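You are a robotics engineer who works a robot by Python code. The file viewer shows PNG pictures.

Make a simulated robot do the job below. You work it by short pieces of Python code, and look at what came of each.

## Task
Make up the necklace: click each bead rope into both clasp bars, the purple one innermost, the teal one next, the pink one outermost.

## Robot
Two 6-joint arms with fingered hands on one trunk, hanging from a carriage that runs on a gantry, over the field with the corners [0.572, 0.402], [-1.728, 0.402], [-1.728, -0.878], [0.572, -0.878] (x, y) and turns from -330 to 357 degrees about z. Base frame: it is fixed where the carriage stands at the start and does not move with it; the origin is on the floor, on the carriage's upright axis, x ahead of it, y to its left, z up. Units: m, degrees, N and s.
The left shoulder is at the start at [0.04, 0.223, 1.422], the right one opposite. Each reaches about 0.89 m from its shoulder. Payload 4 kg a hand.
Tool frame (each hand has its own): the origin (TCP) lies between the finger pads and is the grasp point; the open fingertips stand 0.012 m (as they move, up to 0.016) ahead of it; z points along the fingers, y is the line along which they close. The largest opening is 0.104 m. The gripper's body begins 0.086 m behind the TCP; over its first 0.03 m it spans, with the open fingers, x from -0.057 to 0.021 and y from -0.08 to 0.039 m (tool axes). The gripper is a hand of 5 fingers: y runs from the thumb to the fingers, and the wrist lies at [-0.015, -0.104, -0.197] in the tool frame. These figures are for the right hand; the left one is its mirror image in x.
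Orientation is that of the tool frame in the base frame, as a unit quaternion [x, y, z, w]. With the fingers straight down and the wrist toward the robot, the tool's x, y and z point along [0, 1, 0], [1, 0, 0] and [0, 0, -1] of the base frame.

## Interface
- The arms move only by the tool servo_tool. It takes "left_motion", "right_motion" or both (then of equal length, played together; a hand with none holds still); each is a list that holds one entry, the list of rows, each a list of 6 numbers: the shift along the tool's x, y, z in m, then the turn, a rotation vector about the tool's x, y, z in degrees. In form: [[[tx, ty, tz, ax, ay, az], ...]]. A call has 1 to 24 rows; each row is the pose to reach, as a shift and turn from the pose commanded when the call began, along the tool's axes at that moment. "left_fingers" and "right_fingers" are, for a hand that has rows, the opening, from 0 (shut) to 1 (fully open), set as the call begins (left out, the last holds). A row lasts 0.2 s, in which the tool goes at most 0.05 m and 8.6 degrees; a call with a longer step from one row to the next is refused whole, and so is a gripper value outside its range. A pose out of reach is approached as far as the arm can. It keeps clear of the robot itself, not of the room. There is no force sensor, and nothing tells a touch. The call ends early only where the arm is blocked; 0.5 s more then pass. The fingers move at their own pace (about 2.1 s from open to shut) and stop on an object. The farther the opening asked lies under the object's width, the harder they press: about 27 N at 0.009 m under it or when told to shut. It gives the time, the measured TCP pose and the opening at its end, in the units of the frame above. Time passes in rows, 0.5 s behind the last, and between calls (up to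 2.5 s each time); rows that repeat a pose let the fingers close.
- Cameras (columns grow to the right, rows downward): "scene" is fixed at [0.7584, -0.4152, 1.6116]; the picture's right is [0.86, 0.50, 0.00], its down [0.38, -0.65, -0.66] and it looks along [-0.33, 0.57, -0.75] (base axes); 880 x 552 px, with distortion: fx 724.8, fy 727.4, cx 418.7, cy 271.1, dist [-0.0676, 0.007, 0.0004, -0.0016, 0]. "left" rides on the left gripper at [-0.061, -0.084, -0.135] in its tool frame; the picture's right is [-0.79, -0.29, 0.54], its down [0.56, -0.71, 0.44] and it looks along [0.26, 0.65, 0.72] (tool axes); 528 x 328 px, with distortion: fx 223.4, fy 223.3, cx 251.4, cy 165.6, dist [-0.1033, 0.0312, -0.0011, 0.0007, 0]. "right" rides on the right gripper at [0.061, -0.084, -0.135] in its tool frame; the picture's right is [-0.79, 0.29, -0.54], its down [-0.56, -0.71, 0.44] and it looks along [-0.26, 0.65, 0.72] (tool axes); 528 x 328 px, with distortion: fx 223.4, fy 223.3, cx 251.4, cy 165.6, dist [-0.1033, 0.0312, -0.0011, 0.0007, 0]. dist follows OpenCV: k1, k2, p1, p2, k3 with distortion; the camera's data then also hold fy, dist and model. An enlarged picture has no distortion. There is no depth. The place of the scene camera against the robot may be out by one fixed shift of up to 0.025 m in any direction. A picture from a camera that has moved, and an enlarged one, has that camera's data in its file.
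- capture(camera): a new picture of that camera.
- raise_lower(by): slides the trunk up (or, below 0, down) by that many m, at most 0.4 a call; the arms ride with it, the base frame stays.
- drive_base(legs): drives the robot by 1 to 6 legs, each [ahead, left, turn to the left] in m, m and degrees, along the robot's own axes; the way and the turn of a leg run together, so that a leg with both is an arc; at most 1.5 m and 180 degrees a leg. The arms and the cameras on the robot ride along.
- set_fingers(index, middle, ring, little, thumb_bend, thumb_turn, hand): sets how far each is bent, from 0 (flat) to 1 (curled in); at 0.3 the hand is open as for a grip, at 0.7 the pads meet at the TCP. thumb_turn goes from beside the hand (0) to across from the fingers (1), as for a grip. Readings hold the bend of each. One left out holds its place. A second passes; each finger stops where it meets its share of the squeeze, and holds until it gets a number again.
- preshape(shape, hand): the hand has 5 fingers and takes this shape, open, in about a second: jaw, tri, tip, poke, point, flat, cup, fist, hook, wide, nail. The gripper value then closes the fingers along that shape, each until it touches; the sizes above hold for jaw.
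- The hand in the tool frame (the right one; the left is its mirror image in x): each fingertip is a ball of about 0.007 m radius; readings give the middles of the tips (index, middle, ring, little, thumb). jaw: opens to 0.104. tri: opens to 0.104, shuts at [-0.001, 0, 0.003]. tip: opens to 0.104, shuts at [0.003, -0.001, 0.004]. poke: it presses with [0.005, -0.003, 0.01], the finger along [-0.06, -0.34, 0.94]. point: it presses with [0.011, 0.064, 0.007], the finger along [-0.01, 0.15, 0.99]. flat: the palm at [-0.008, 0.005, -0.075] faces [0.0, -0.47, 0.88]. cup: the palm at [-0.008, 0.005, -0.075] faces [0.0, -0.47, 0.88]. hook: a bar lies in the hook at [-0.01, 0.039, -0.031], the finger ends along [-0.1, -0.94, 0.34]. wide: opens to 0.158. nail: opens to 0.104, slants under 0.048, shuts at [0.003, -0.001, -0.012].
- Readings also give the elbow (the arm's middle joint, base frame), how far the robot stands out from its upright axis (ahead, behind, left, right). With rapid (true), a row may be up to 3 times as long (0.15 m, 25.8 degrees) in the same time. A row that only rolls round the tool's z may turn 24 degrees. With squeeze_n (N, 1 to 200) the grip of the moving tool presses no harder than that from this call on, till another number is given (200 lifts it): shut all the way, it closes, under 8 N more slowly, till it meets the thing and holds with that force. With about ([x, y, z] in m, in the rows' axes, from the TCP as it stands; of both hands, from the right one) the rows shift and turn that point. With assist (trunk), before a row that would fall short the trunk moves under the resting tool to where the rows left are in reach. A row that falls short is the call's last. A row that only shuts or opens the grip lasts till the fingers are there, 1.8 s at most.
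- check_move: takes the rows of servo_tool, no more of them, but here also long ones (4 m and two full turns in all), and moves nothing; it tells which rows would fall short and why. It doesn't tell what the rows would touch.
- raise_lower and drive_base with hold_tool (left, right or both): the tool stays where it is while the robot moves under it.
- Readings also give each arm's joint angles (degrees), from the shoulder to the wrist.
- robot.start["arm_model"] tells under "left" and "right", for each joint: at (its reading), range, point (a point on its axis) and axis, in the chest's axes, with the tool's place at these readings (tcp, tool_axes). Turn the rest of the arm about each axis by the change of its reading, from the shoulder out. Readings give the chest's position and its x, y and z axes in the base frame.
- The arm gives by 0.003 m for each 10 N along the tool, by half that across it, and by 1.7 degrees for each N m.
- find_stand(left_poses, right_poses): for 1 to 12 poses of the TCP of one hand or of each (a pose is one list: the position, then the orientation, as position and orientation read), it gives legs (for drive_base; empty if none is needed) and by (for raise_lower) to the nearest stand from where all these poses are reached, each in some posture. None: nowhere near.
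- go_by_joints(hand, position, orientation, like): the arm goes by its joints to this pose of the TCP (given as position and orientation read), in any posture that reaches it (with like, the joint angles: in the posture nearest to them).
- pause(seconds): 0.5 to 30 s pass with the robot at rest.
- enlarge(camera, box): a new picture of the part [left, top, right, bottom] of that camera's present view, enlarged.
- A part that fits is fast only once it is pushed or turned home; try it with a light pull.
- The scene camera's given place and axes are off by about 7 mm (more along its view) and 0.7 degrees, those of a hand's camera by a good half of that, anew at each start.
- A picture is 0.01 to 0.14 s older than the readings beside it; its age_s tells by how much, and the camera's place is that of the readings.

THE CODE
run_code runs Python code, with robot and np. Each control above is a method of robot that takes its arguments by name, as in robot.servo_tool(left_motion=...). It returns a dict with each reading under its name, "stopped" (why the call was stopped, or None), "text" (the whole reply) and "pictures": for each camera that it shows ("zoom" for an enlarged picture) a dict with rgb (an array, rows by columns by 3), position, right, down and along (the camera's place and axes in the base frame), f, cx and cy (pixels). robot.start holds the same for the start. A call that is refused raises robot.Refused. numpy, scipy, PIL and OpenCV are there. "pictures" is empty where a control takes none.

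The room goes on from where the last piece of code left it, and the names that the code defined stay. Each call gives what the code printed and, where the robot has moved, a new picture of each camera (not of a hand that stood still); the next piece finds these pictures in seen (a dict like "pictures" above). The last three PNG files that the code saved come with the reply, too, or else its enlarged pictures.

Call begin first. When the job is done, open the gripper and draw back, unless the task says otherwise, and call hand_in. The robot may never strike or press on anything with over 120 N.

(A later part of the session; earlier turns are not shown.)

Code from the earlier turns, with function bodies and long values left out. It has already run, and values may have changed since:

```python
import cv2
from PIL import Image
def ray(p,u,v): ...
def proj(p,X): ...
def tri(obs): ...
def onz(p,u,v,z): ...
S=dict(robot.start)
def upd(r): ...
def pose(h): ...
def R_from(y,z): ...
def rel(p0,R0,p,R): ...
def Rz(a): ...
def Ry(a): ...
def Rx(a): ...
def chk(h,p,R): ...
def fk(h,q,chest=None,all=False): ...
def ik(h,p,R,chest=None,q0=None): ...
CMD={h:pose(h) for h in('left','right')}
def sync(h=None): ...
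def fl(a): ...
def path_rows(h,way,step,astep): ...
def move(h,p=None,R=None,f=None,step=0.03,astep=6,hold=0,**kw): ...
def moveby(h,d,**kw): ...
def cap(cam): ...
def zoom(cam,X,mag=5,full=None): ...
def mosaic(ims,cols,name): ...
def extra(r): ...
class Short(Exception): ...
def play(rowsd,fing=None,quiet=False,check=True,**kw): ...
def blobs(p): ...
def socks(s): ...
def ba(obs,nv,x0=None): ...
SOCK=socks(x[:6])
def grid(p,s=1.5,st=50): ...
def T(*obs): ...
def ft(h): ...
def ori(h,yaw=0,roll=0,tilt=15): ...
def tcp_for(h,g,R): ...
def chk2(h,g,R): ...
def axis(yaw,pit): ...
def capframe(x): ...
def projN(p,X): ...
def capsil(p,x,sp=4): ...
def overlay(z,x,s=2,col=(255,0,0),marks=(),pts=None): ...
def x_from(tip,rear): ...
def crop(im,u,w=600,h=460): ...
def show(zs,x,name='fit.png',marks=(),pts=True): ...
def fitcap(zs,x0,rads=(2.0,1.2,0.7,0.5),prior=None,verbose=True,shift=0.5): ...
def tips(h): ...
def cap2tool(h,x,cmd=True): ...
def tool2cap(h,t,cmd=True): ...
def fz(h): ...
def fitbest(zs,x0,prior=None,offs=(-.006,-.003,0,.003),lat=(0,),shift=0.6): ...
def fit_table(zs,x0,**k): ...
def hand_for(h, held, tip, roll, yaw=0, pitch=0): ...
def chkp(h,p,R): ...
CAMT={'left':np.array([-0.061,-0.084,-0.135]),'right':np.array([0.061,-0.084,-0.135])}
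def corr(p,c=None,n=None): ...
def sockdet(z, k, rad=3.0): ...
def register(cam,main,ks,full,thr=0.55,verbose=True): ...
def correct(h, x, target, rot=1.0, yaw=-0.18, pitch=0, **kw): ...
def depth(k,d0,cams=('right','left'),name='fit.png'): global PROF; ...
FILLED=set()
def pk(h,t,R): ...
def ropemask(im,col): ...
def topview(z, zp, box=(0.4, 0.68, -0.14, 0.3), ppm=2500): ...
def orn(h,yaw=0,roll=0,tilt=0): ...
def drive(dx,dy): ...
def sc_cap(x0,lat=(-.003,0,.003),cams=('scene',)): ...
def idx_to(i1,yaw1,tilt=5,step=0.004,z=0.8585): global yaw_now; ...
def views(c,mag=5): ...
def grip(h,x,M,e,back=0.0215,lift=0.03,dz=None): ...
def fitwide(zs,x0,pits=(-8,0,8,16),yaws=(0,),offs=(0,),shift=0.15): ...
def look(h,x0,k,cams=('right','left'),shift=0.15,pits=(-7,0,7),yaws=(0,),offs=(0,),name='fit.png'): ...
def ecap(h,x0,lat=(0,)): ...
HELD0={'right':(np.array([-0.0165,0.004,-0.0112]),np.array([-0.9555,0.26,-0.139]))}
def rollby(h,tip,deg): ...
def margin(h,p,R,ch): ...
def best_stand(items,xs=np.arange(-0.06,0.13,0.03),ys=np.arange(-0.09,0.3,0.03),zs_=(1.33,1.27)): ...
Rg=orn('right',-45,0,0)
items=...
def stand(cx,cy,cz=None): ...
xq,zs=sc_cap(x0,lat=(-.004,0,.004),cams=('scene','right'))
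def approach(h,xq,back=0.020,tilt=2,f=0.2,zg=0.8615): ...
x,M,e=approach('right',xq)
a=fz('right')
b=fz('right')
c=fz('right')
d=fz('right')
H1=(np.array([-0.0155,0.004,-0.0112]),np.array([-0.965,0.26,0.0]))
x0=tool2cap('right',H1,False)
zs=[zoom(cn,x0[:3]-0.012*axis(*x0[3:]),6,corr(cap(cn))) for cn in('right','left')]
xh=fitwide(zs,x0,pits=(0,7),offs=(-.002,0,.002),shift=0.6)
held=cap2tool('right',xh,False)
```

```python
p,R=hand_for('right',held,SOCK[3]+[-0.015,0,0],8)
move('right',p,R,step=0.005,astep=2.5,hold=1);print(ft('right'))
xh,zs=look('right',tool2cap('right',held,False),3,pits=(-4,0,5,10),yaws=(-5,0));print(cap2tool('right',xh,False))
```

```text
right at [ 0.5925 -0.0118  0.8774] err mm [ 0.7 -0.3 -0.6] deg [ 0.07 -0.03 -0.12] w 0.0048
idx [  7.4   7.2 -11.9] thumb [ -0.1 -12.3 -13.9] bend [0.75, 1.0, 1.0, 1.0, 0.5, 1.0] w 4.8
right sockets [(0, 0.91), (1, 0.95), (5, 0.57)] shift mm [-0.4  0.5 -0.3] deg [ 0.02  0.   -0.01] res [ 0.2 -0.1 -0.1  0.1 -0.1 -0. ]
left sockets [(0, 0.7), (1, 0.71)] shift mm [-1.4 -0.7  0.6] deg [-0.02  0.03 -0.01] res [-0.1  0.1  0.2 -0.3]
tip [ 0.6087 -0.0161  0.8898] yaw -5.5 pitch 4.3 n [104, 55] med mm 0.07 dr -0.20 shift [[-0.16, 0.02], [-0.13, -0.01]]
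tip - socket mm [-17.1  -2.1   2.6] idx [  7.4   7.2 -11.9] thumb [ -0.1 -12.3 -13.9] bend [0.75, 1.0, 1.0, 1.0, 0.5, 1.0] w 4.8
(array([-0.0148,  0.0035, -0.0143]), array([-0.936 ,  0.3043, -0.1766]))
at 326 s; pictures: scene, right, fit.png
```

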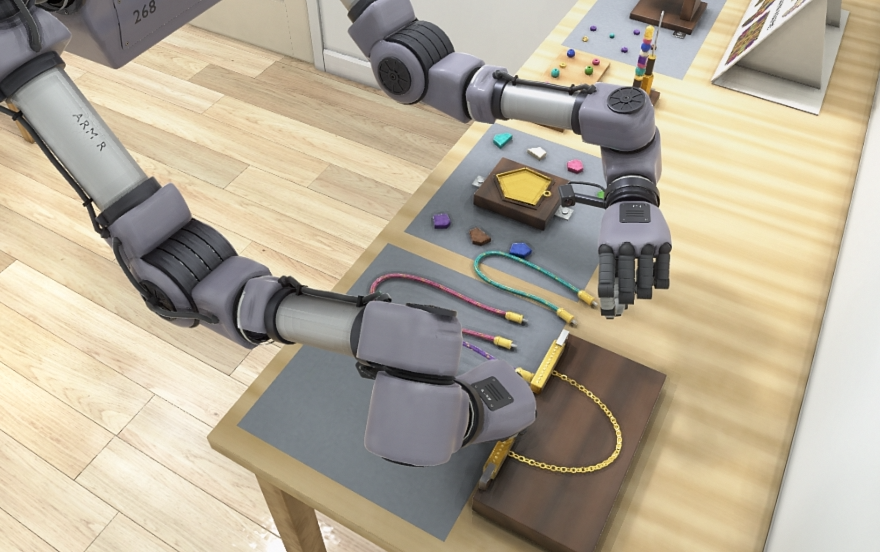

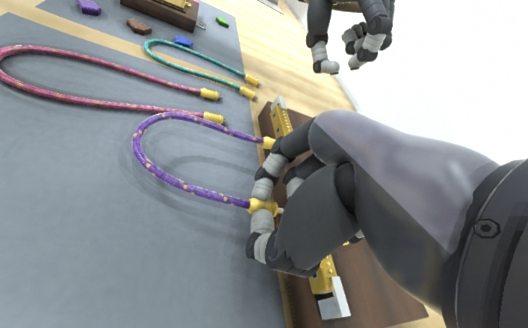

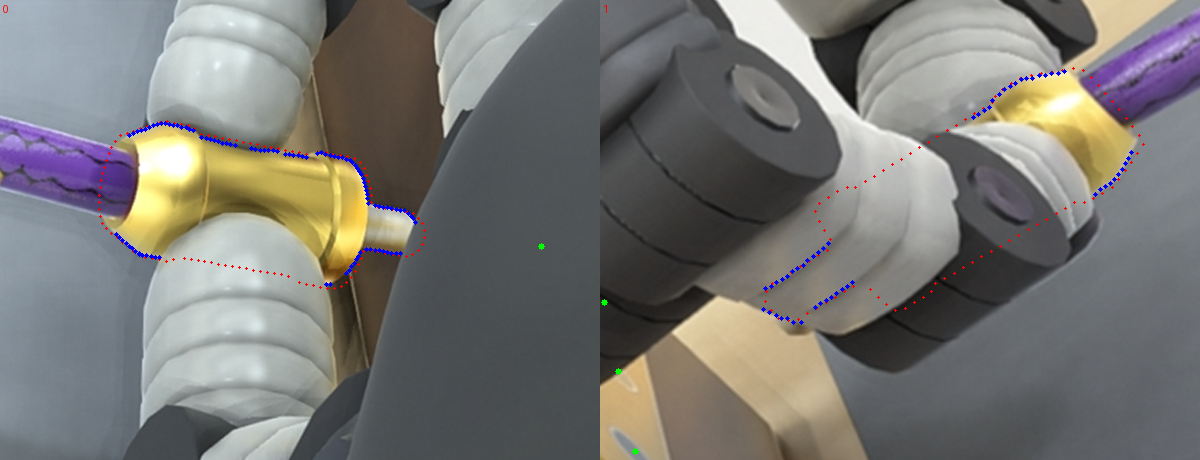

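```python
rollby('right',xh[:3],10)
R=ori('left',5,45,15);p=np.array([0.588,0.255,0.968])-R.apply(CAMT['left']);print(chkp('left',p,R));move('left',p,R,hold=1)
x0=xh.copy();x0[4]=np.radians(1);x0[2]-=0.0015
xh,zs=look('right',x0,3,pits=(-4,0,5),yaws=(0,4));print(cap2tool('right',xh,False))
```

```text
('every row is in reach', (array([ 47.4,  -6.3,   0. ,  48. ,  76.3, -69.8, -92. ]), 0.0))
left at [0.6941 0.1255 0.9458] err mm [ 0.4  2.2 -0.6] deg [-0.27 -0.03 -0.01] w 0.0221
right sockets [(0, 0.9), (1, 0.95), (5, 0.76)] shift mm [-1.  -0.6 -0. ] deg [ 0.03 -0.    0.02] res [-0.  -0.2 -0.1 -0.1 -0.   0.2]
left sockets [(1, 0.59)] shift mm [-0.8 -0.  -0.3] deg [ 0.    0.01 -0.01] res [ 0.1 -0. ]
tip [ 0.6092 -0.0146  0.8902] yaw -2.5 pitch 1.4 n [110, 55] med mm 0.07 dr -0.21 shift [[-0.06, 0.01], [-0.06, 0.0]]
tip - socket mm [-16.6  -0.6   2.9] idx [  7.4   7.2 -11.9] thumb [ -0.1 -12.3 -13.9] bend [0.75, 1.0, 1.0, 1.0, 0.5, 1.0] w 4.9
(array([-0.0146,  0.005 , -0.0138]), array([-0.9268,  0.3547, -0.123 ]))
at 328 s; pictures: scene, right, left, fit.png
```

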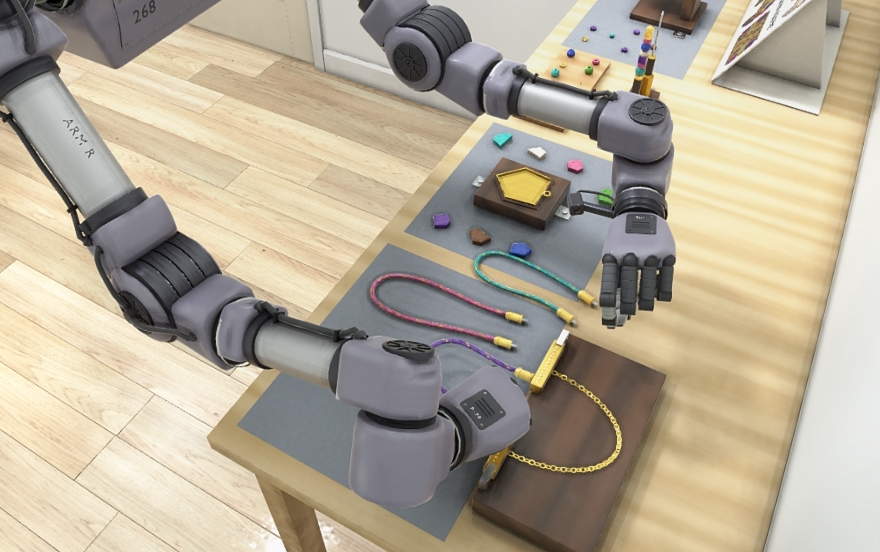

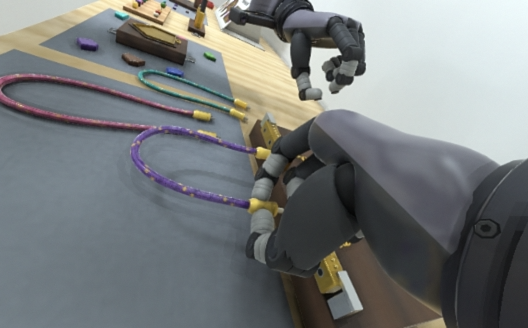

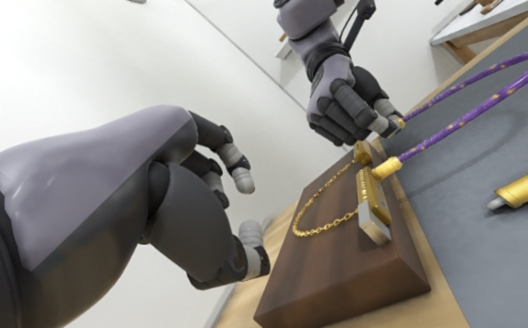

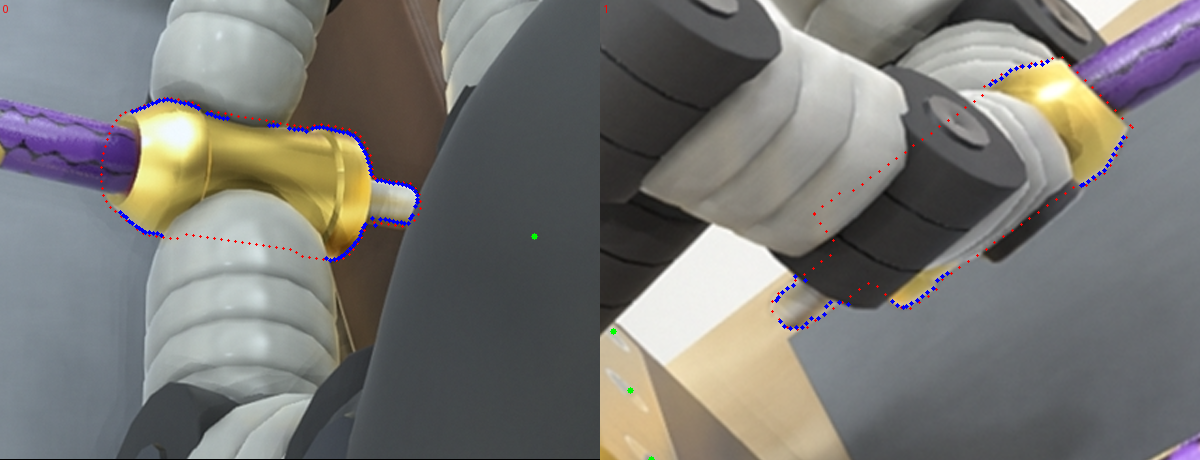

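```python
x0=correct('right',xh,SOCK[3]+[-0.003,0,0])
xh,zs=look('right',x0,3,pits=(-3,0,3));print(cap2tool('right',xh,False))
```

```text
right at [ 0.6065 -0.0107  0.8757] err mm [ 1.5 -1.1 -0.8] deg [-0.33 -0.13 -0.01] w 0.0049
right sockets [(0, 0.82), (1, 0.84)] shift mm [-0.5 -0.3 -1. ] deg [-0.02  0.    0.01] res [ 0.1  0.1 -0.2  0. ]
left sockets [(1, 0.59)] shift mm [-0.5 -0.  -0.2] deg [ 0.  0. -0.] res [ 0.1 -0. ]
tip [ 0.6233 -0.0143  0.8863] yaw -0.6 pitch -0.3 n [113, 54] med mm 0.07 dr -0.14 shift [[-0.17, 0.03], [-0.15, 0.0]]
tip - socket mm [-2.5 -0.3 -1. ] idx [  7.4   7.2 -11.9] thumb [ -0.1 -12.3 -13.9] bend [0.75, 1.0, 1.0, 1.0, 0.5, 1.0] w 4.9
(array([-0.0143,  0.0052, -0.0131]), array([-0.9305,  0.3455, -0.1217]))
at 330 s; pictures: scene, right, fit.png
```

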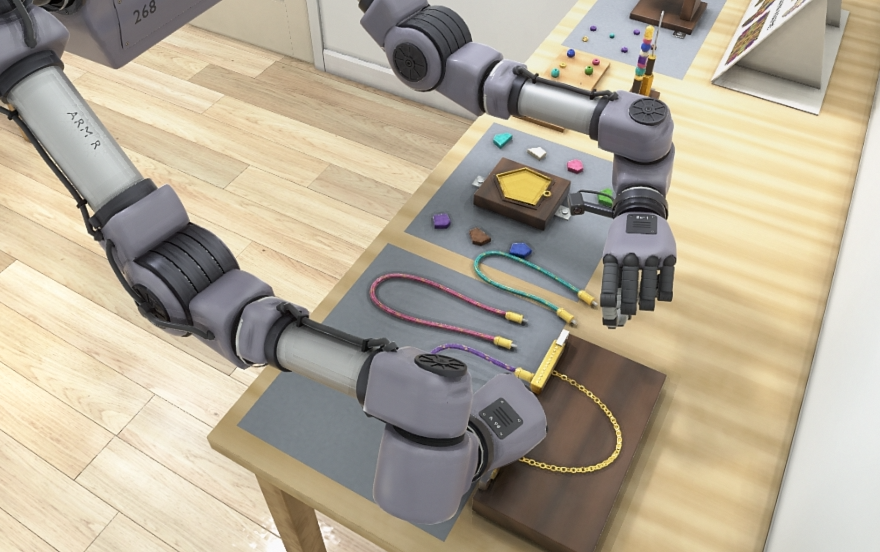

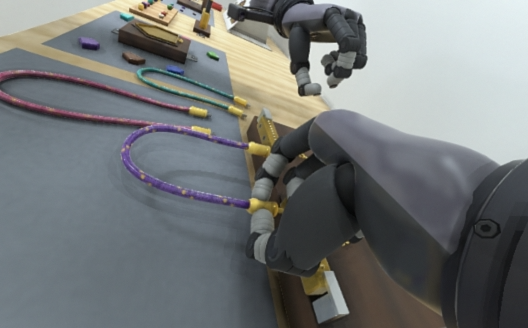

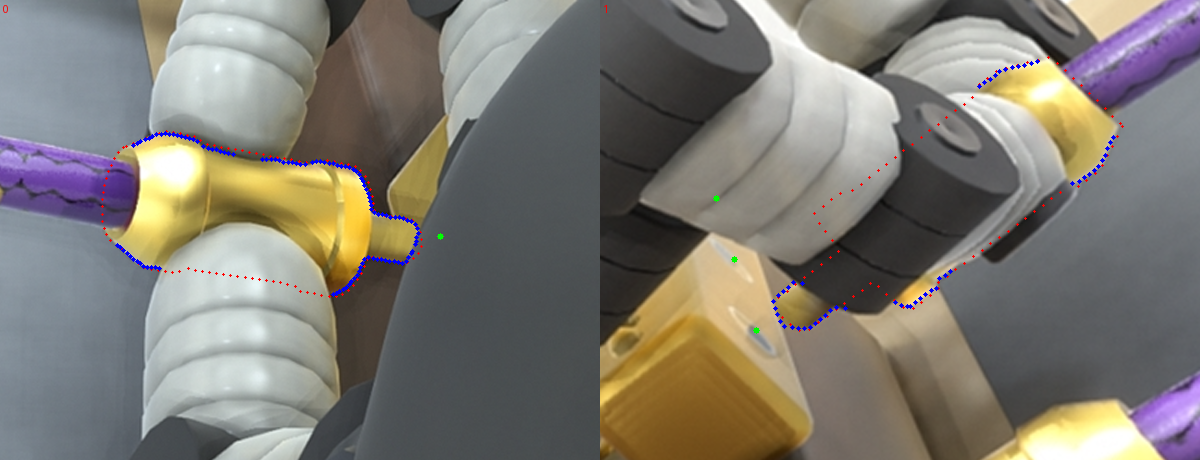

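```python
moveby('right',[0,0.0002,0.0005],quiet=True)
moveby('right',[0.0065,0,0],step=0.001,hold=1);print(ft('right'))
x0=xh.copy();x0[:3]+=[0.005,0.0002,0.0005]
a=fz('right');b=zoom('left',SOCK[3]-[0.008,0,0],6,corr(cap('left')))
mosaic([cv2.resize(q['rgb'],None,fx=1.6,fy=1.6,interpolation=cv2.INTER_CUBIC) for q in (a,b)],2,'seq.png')
```

```text
right at [ 0.6119 -0.0092  0.876 ] err mm [ 0.4  0.2 -1. ] deg [-0.33 -0.13 -0.01] w 0.006
idx [  6.7   7.1 -13.5] thumb [  0.  -12.2 -13. ] bend [0.75, 1.0, 1.0, 1.0, 0.5, 1.0] w 6.0
at 332 s; pictures: scene, right, seq.png
```

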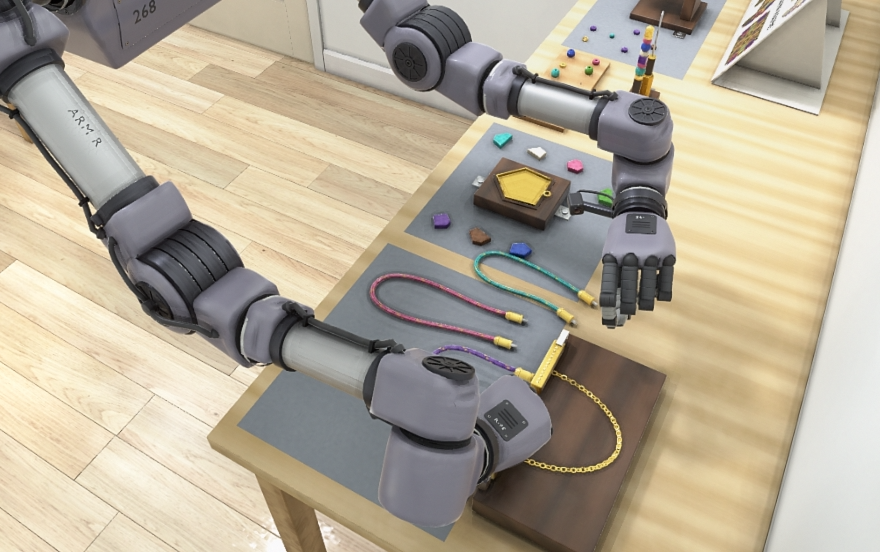

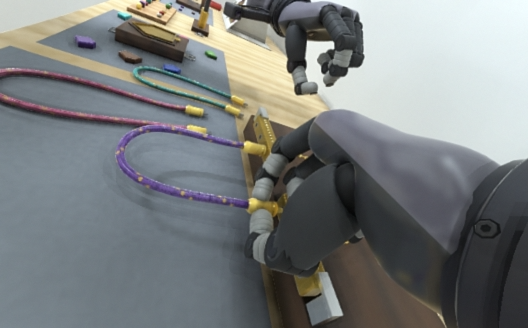

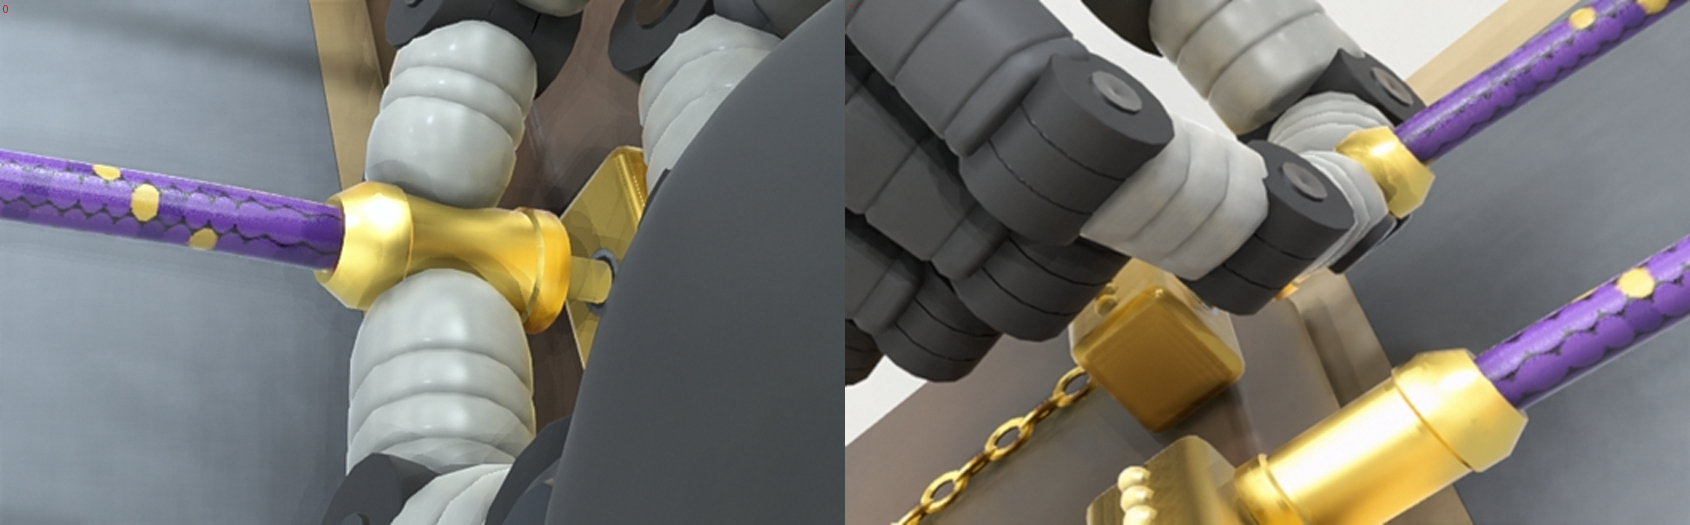

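```python
seq=[]
for d in (0.003,0.002,0.002):
    moveby('right',[d,0,0],step=0.001,hold=1);seq.append(fz('right'))
mosaic([s['rgb'] for s in seq],3,'seq.png');print(ft('right'))
x=depth(3,0.007)
```

```text
right at [ 0.6131 -0.0096  0.8768] err mm [-1.4 -0.2 -0.2] deg [-0.32 -0.14  0.1 ] w 0.0061
right at [ 0.6144 -0.0088  0.8749] err mm [-2.1  0.6 -2.1] deg [-0.3  -0.03  0.12] w 0.0053
right at [ 0.6168 -0.0098  0.8757] err mm [-1.7 -0.4 -1.3] deg [-0.3  -0.03  0.12] w 0.0053
idx [  6.7   7.1 -13.5] thumb [  0.7 -12.7 -14.1] bend [0.75, 1.0, 1.0, 1.0, 0.5, 1.0] w 5.3
tip [ 0.6326 -0.0138  0.8873] yaw -2.9 pitch 2.5 n [83, 32] med mm 0.04 dr -0.20 shift [[-0.11, -0.16], [-0.09, -0.01]]
depth mm [6.8 0.2 0.1]
at 335 s; pictures: scene, right, seq.png, fit.png
```

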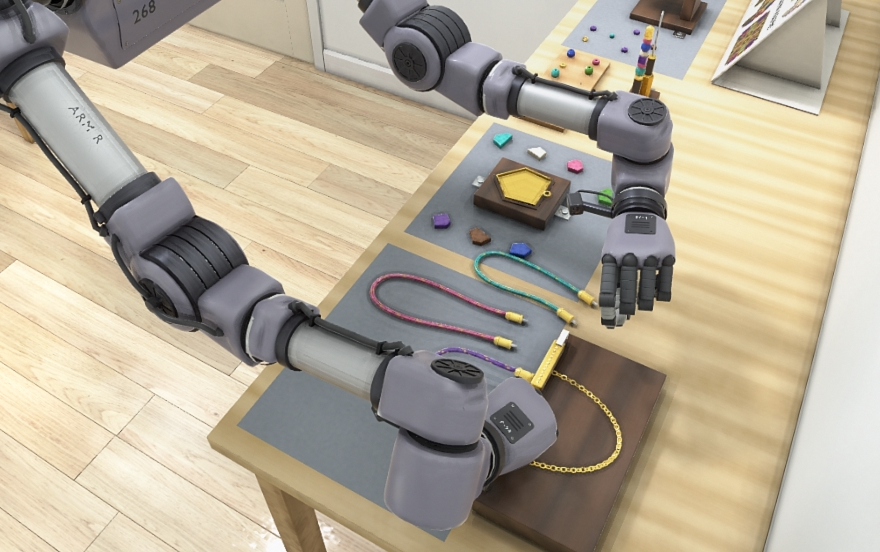

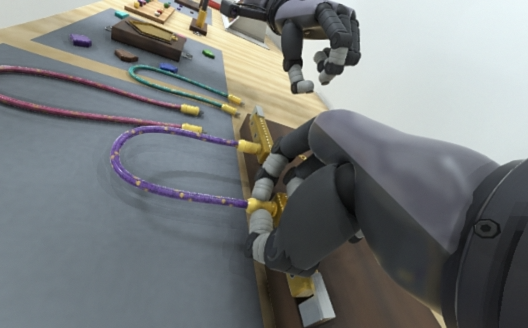

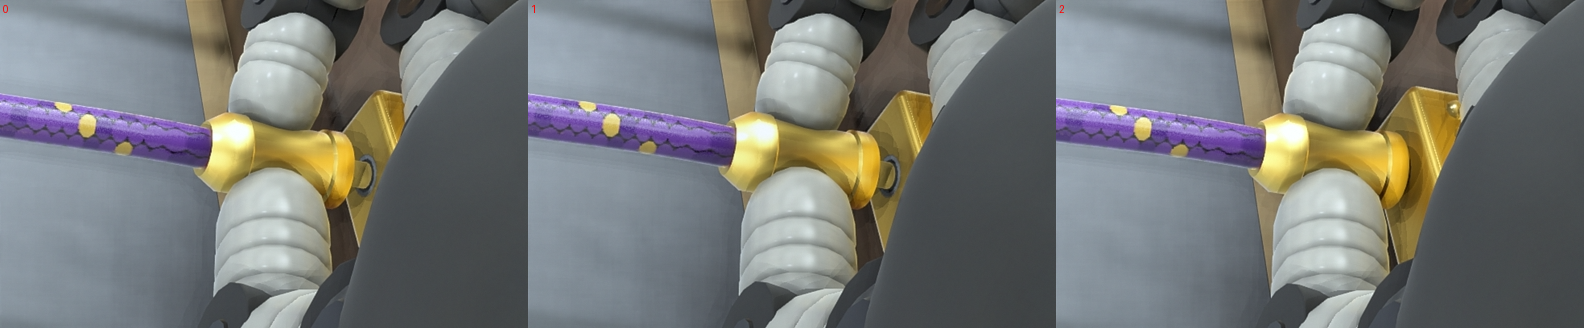

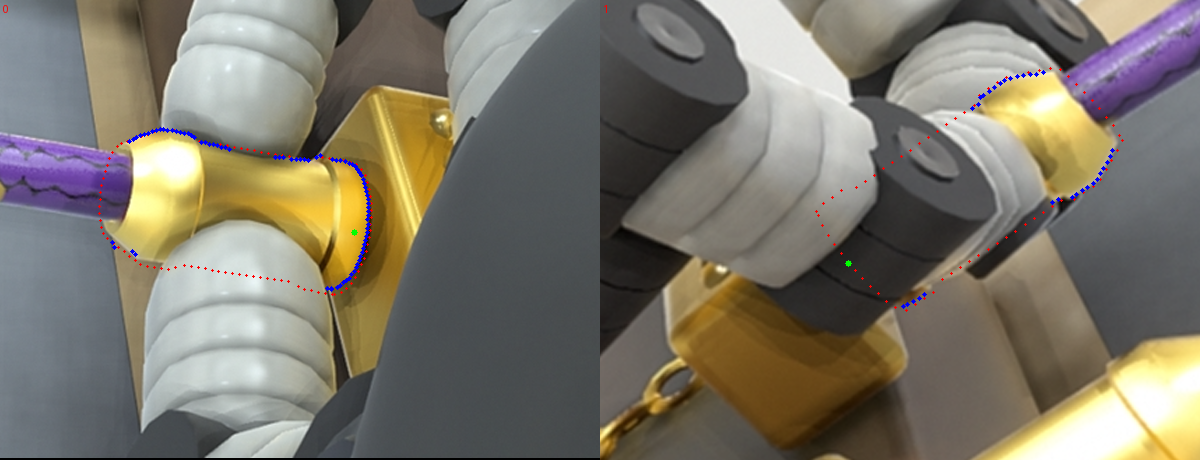

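```python
moveby('right',[0.003,0,0],step=0.001,hold=1)
x=depth(3,0.008,name='a.png')
move('right',f=0,hold=2,squeeze_n=5)
moveby('right',[-0.006,0,0],step=0.001,hold=1);print(ft('right'))
x=depth(3,0.008,name='b.png')
```

```text
right at [ 0.6176 -0.0098  0.8754] err mm [-3.9 -0.4 -1.6] deg [-0.3  -0.03  0.12] w 0.0057
tip [ 0.6337 -0.014   0.8872] yaw -1.9 pitch 1.6 n [80, 30] med mm 0.04 dr -0.22 shift [[0.01, 0.09], [-0.04, -0.14]]
depth mm [ 7.9 -0.  -0. ]
right at [ 0.6203 -0.0094  0.8765] err mm [-1.2 -0.  -0.5] deg [-0.33 -0.13 -0.01] w 0.0061
right at [ 0.6191 -0.0097  0.8769] err mm [ 3.6 -0.3 -0.1] deg [-0.33 -0.13 -0.01] w 0.0054
idx [  7.5   7.4 -12.4] thumb [ -1.3 -12.3 -12.9] bend [0.75, 1.0, 1.0, 1.0, 0.5, 1.0] w 5.4
tip [ 0.6338 -0.0139  0.8873] yaw 0.1 pitch 0.5 n [74, 34] med mm 0.05 dr -0.23 shift [[-0.12, -0.09], [-0.06, 0.0]]
depth mm [ 8.   0.1 -0. ]
at 338 s; pictures: scene, a.png, b.png
```

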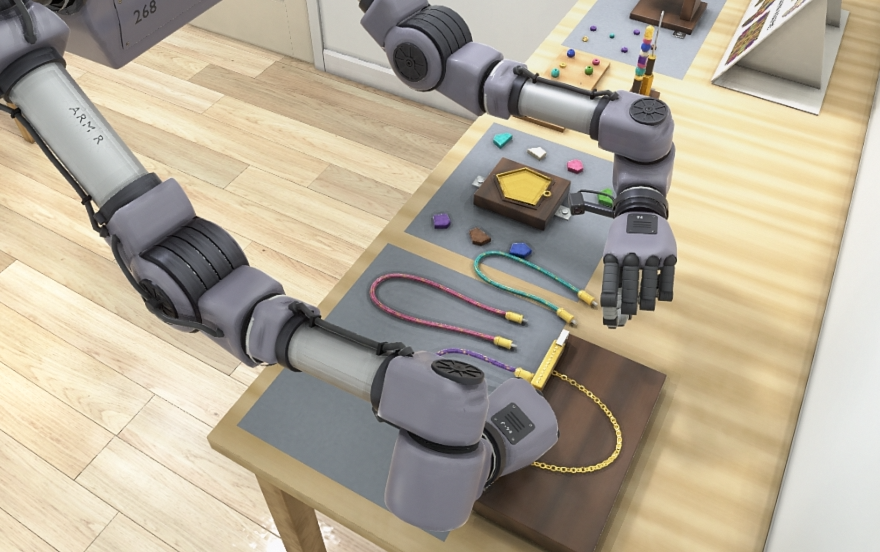

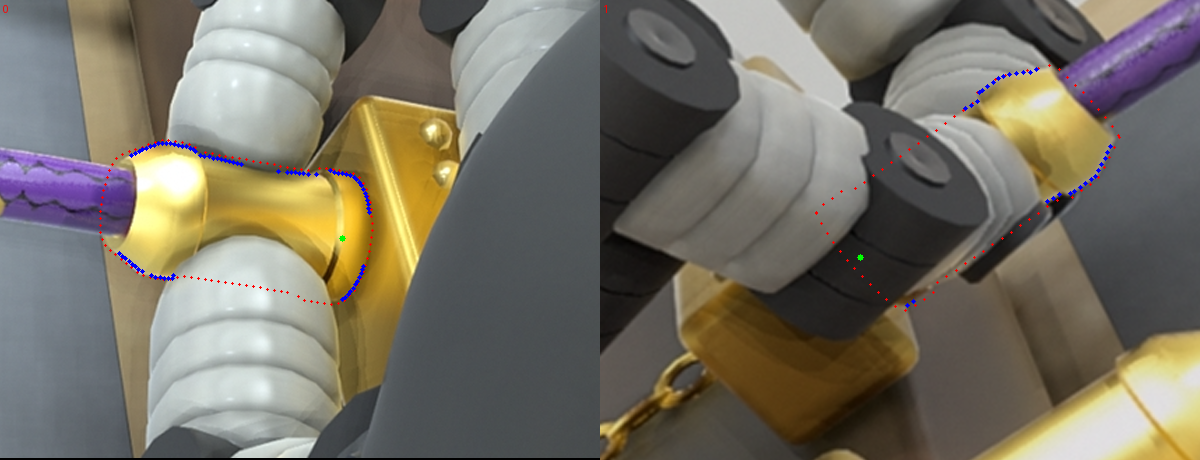

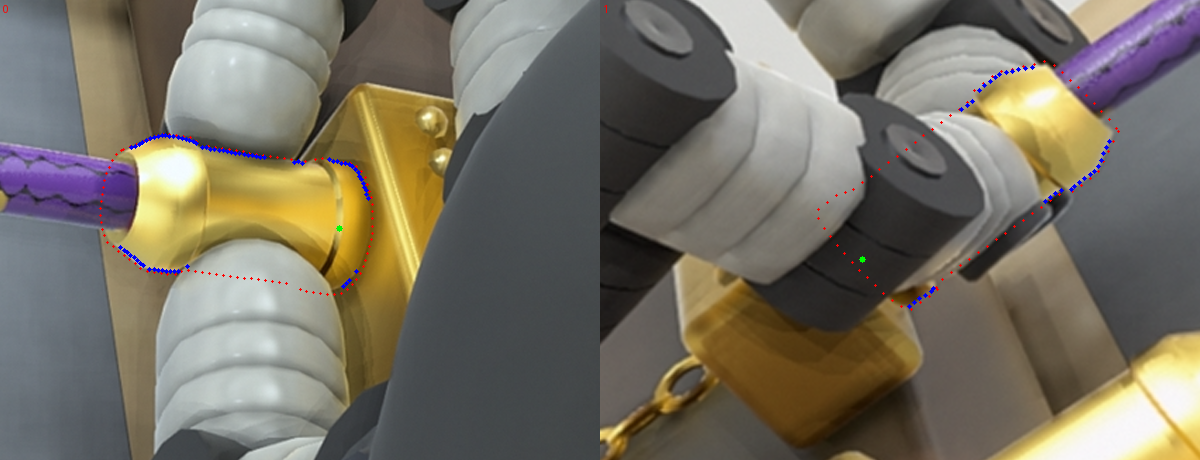

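```python
FILLED.add(3)
moveby('right',[0.003,0,0],step=0.001,quiet=True)
move('right',f=0.22,hold=6);print(ft('right'))
moveby('right',[-0.005,-0.004,0.012],step=0.004,quiet=True)
moveby('right',[-0.02,-0.02,0.05],step=0.015,quiet=True)
move('right',[0.52,-0.2,0.98],ori('right',-15,10,15))
x=depth(3,0.008,name='a.png',cams=('right','left','scene'))
move('left',[0.62,0.25,0.98],ori('left',0,15,10))
fs=corr(cap('scene'));z=zoom('scene',[0.53,0.12,0.856],2.0,fs)
Image.fromarray(topview(z,0.8545,(0.34,0.68,-0.10,0.32),3000)).save('top.png')
```

```text
right at [ 0.6205 -0.0109  0.8762] err mm [ 2.  -1.5 -0.8] deg [-0.33 -0.13 -0.01] w 0.0233
idx [  8.3  18.2 -11.8] thumb [  0.2 -20.6 -13.5] bend [0.72, 0.93, 0.95, 0.96, 0.5, 1.0] w 23.3
right at [ 0.521  -0.2014  0.9806] err mm [ 1.  -1.4  0.6] deg [-0.14  0.28 -0.1 ] w 0.0233
tip [ 0.6338 -0.014   0.8873] yaw -0.4 pitch 1.5 n [31, 74, 98] med mm 0.06 dr -0.22 shift [[-0.09, -0.06], [-0.19, 0.1], [-0.18, -0.01]]
depth mm [ 8.1 -0.  -0. ]
left at [0.6206 0.2523 0.9804] err mm [0.6 2.3 0.4] deg [-0.1  -0.32 -0.13] w 0.0221
at 348 s; pictures: scene, right, left, a.png, top.png
```

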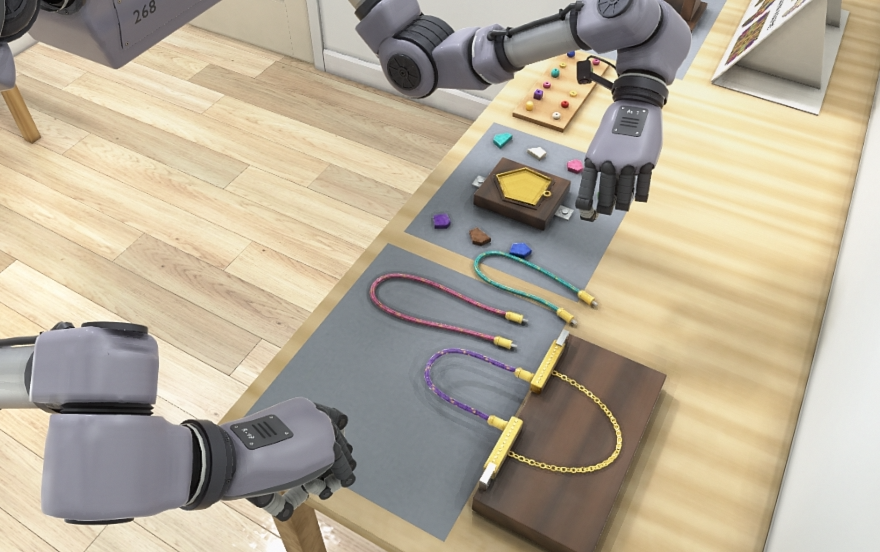

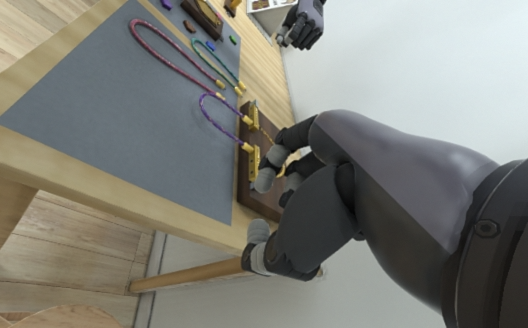

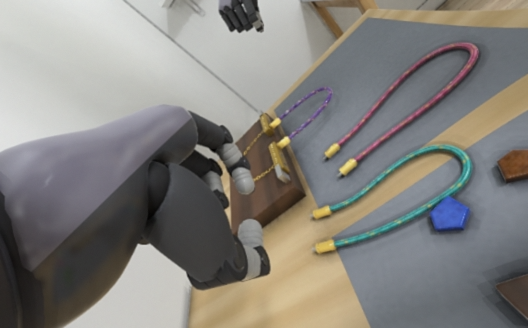

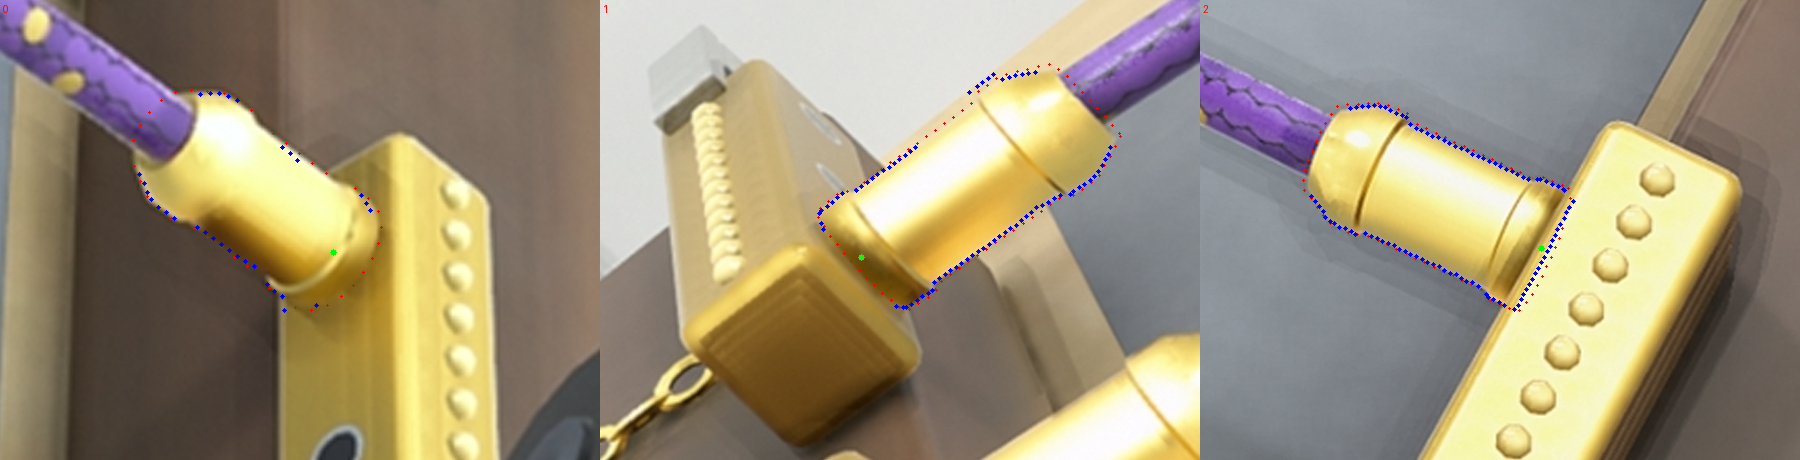

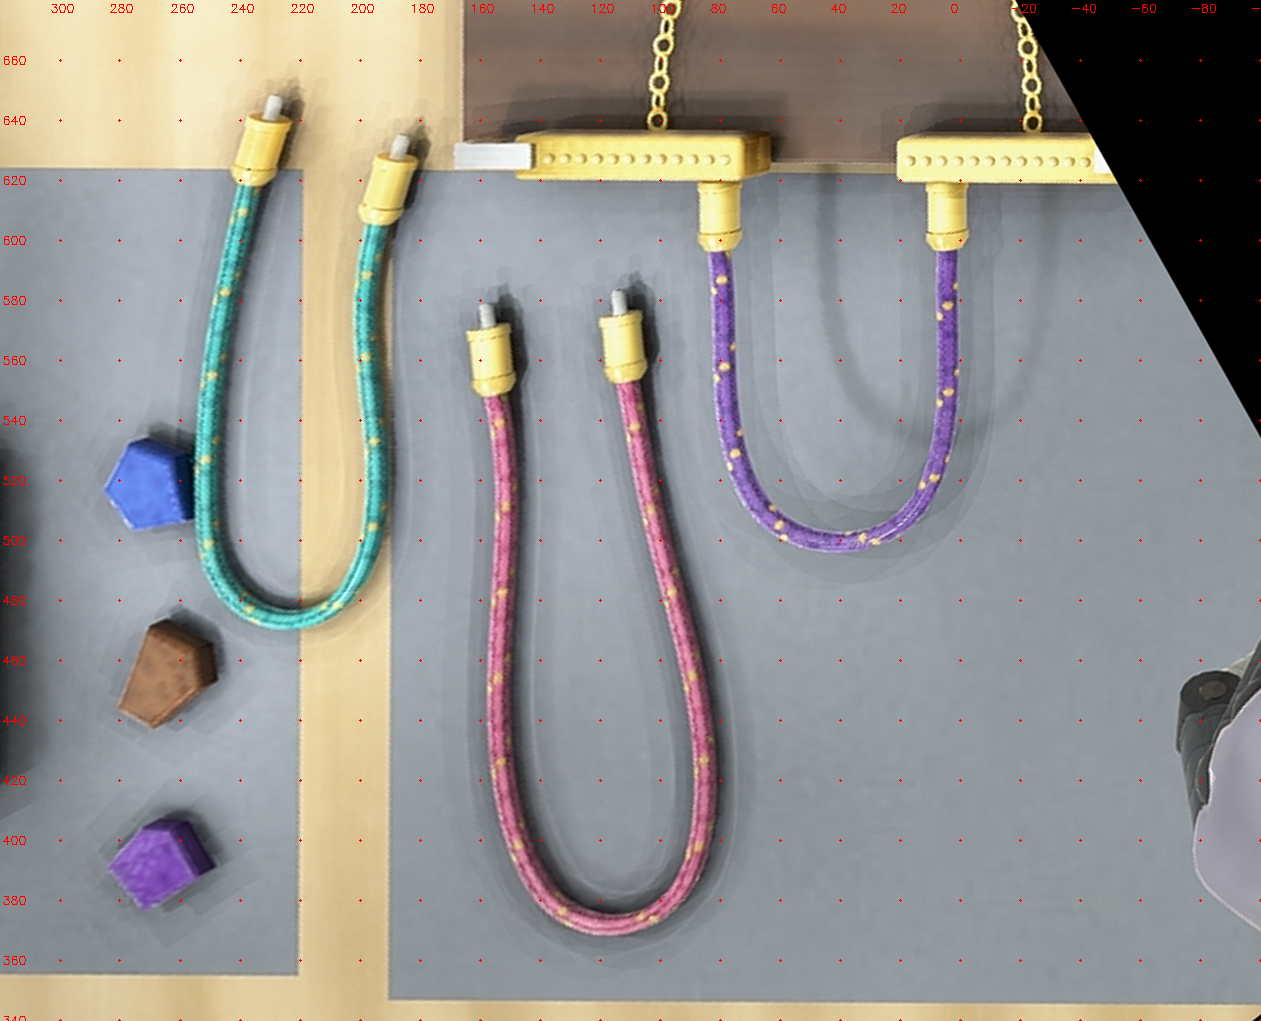

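```python
gem_ref=zoom('scene',[0.49,0.33,0.856],3,fs)
xTL,zs=sc_cap(np.array([0.648,0.2285,0.856,np.radians(-14),0]),cams=('scene','left'))
xTR,zs=sc_cap(np.array([0.635,0.186,0.856,np.radians(-16),0]),cams=('scene','left'))
Ra=orn('left',22,0,2);Rb=orn('right',-15,0,8);Rc=orn('left',5,10,2)
items=[('left',tcp_for('left',[0.627,0.24,0.857],Ra),Ra),('right',tcp_for('right',[0.616,0.192,0.857],Rb),Rb),('left',tcp_for('left',[0.63,0.33,0.92],Rc),Rc)]
print(best_stand(items,xs=np.arange(-0.03,0.13,0.03),ys=np.arange(0.18,0.37,0.03),zs_=(1.28,)))
```

```text
tip [0.6474 0.2261 0.8554] yaw -17.3 pitch 0.1 n [86, 100] med mm 0.06 dr -0.18 shift [[1.35, 0.0], [1.07, -0.65]]
tip [0.6345 0.1843 0.8553] yaw -16.9 pitch 0.0 n [98, 95] med mm 0.09 dr -0.21 shift [[1.13, 0.29], [0.91, -0.61]]
[(np.float64(-0.2), np.float64(-0.03), np.float64(0.24), 1.28), (np.float64(-0.5), np.float64(-0.03), np.float64(0.21), 1.28), (np.float64(-0.7), np.float64(0.03), np.float64(0.18), 1.28), (np.float64(-0.8), np.float64(0.0), np.float64(0.21), 1.28), (np.float64(-2.3), np.float64(-0.03), np.float64(0.27), 1.28)]
at 348 s; pictures: 1036_zoom.png, 1038_zoom.png, 1040_zoom.png
```

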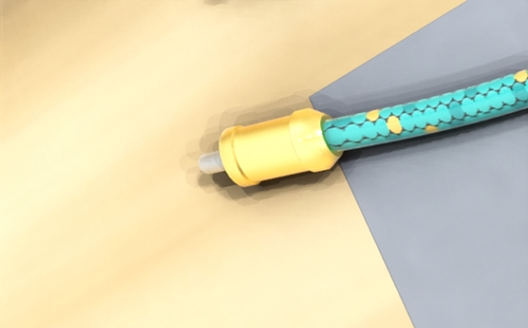

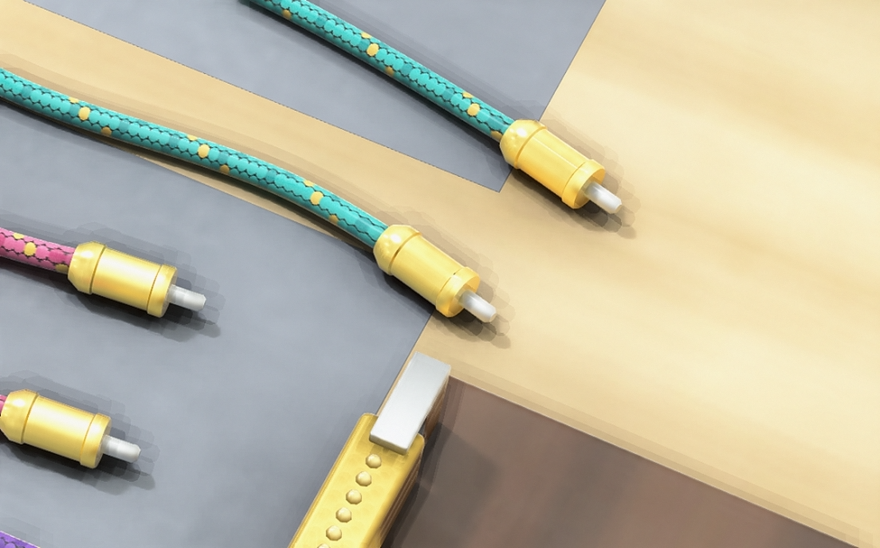

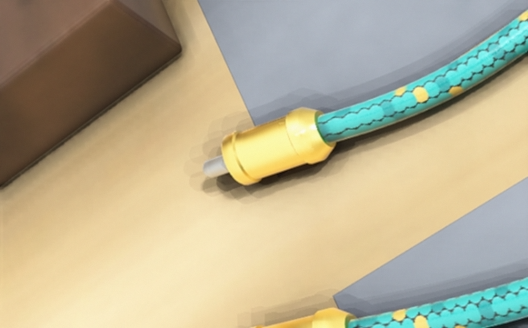

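```python
upd(robot.preshape(shape='poke',hand='left'))
R=ori('left',10,18,20)
move('left',pk('left',[0.635,0.213,0.91],R),R)
move('left',pk('left',[0.635,0.213,0.8595],R),R,step=0.008,hold=1)
a=zoom('scene',[0.63,0.22,0.856],6,fs)
rows=path_rows('left',[(pk('left',[0.639,0.222,0.8595],R),R),(pk('left',[0.642,0.233,0.8595],R),R)],0.002,3);play({'left':rows+[rows[-1]]})
b=zoom('scene',[0.63,0.22,0.856],6,fs)
moveby('left',[0.002,-0.005,0.003],step=0.002,quiet=True);moveby('left',[0.0,0,0.05],step=0.012,hold=1)
c=zoom('scene',[0.63,0.22,0.856],6,fs);d=zoom('left',[0.63,0.22,0.856],3,corr(cap('left')))
mosaic([q['rgb'] for q in (a,b,c,d)],2,'seq.png')
```

```text
left at [0.6411 0.2145 0.9143] err mm [ 1.7  1.1 -0.2] deg [ 0.03 -0.07  0.16] w 0.0
left at [0.6408 0.2149 0.8634] err mm [ 1.4  1.5 -0.6] deg [ 0.03 -0.07  0.16] w 0.0
left at [0.6484 0.2354 0.8628] err mm [ 2.   2.  -1.2] deg [ 0.03 -0.07  0.16] w 0.0
left at [0.6501 0.2291 0.9156] err mm [ 1.7  0.7 -1.4] deg [-0.07  0.05  0.11] w 0.0
at 359 s; pictures: scene, left, seq.png
```

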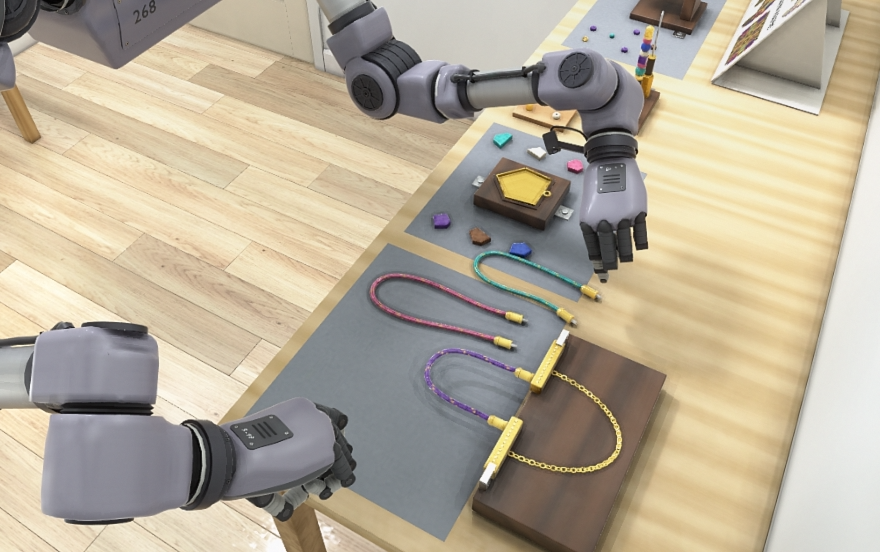

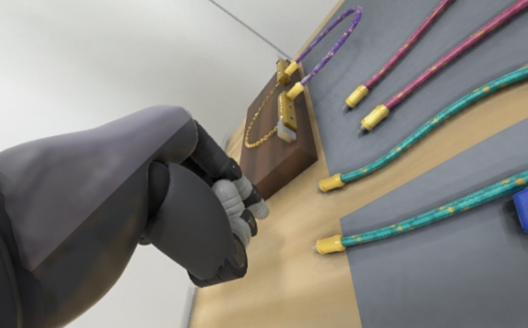

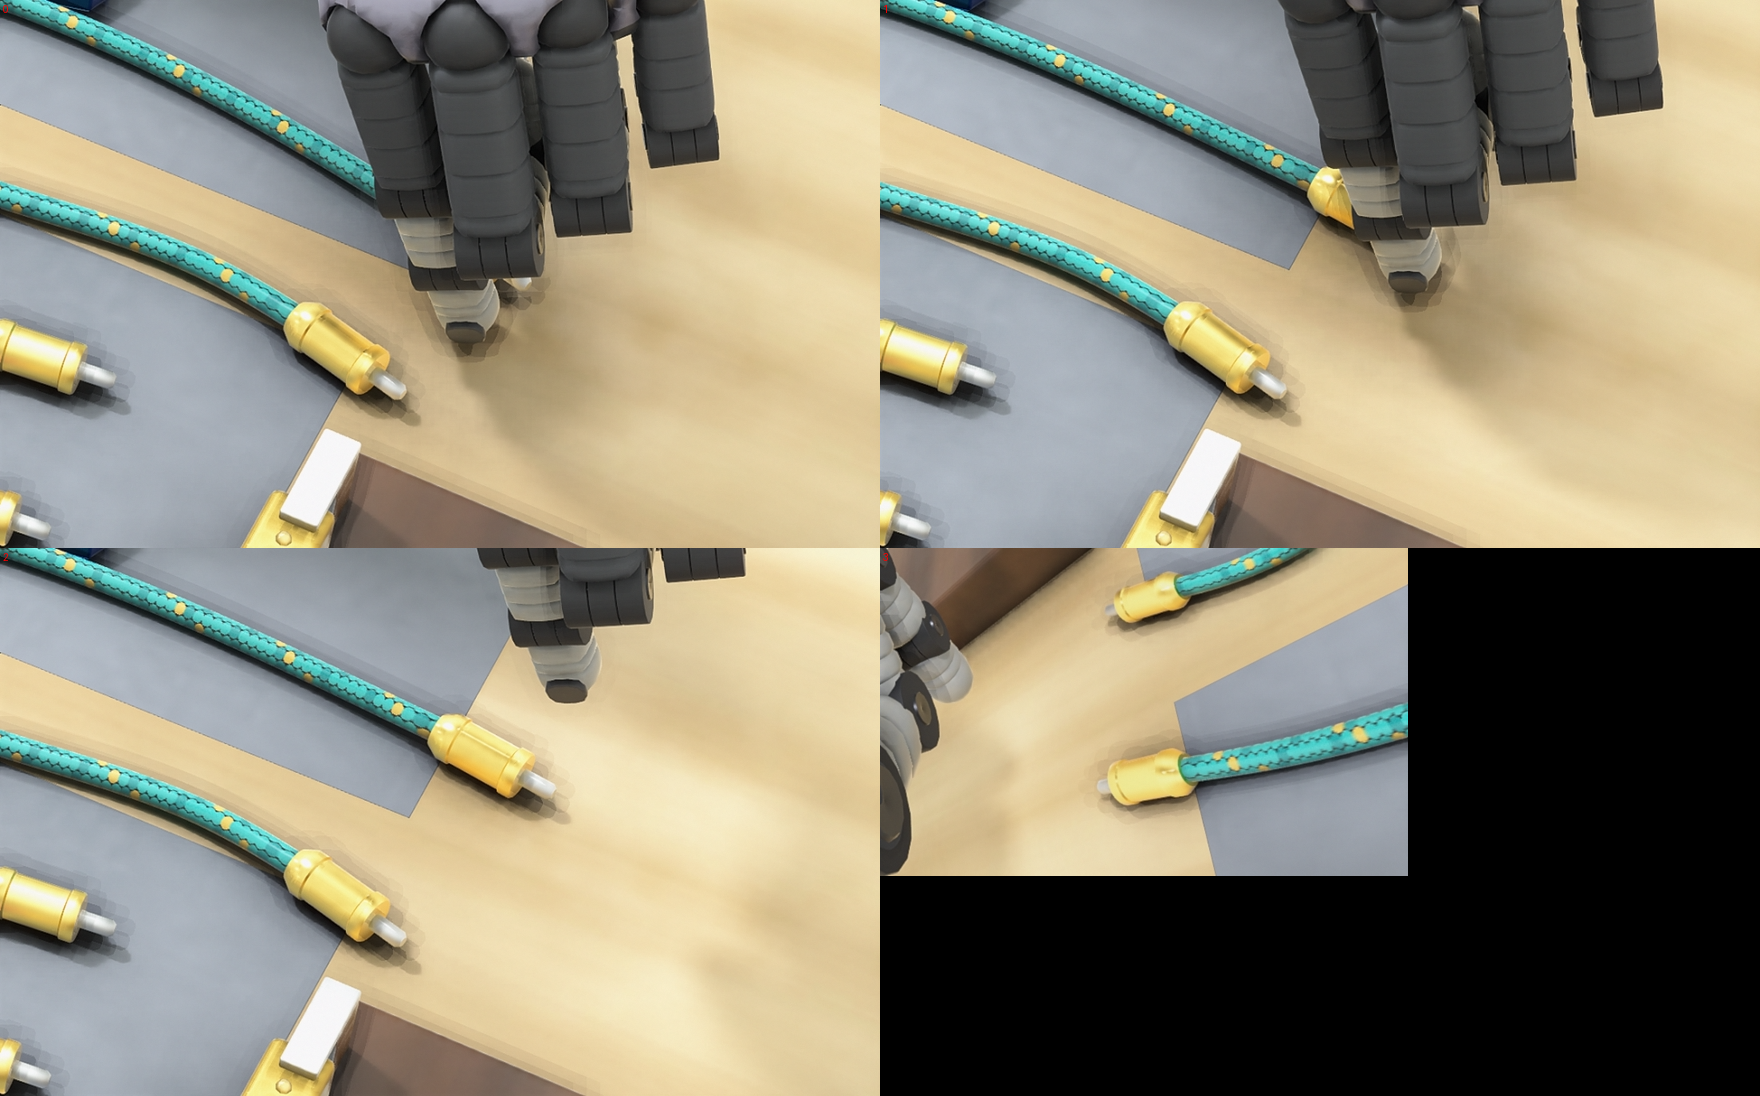

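```python
p1=corr(c);x0=x_from(onz(p1,553,791-548,0.856),onz(p1,434,730-548,0.856))
xTL,zs=sc_cap(x0,cams=('scene','left'))
upd(robot.preshape(shape='nail',hand='left'));move('left',f=0.19,hold=8,quiet=True,squeeze_n=5)
xq=xTL.copy();xq[:2]-=0.001
x,M,e=approach('left',xq,f=0.19,zg=0.864)
```

```text
tip [0.6483 0.2394 0.8555] yaw -9.7 pitch 0.1 n [100, 134] med mm 0.09 dr -0.18 shift [[1.47, -0.25], [1.05, -0.69]]
left at [0.6329 0.241  0.8808] err mm [ 0.8  0.5 -0.9] deg [-0.06  0.24  0.03] w 0.0194
left at [0.6329 0.2408 0.8498] err mm [ 0.8  0.3 -1.9] deg [-0.06  0.24 -0.08] w 0.0194
tip [0.647  0.2418 0.8554] yaw -9.4 pitch 0.3 n [139] med mm 0.06 dr -0.13 shift [[0.0, 0.01]]
G in cap frame mm [-18.4  -2.7   6.9] idx [ -7.3  16.1 -11.1] thumb [ -1.  -17.4 -12.9] bend [0.72, 0.93, 0.95, 0.96, 0.5, 1.0] w 19.4
at 366 s; pictures: scene, left, fit.png
```

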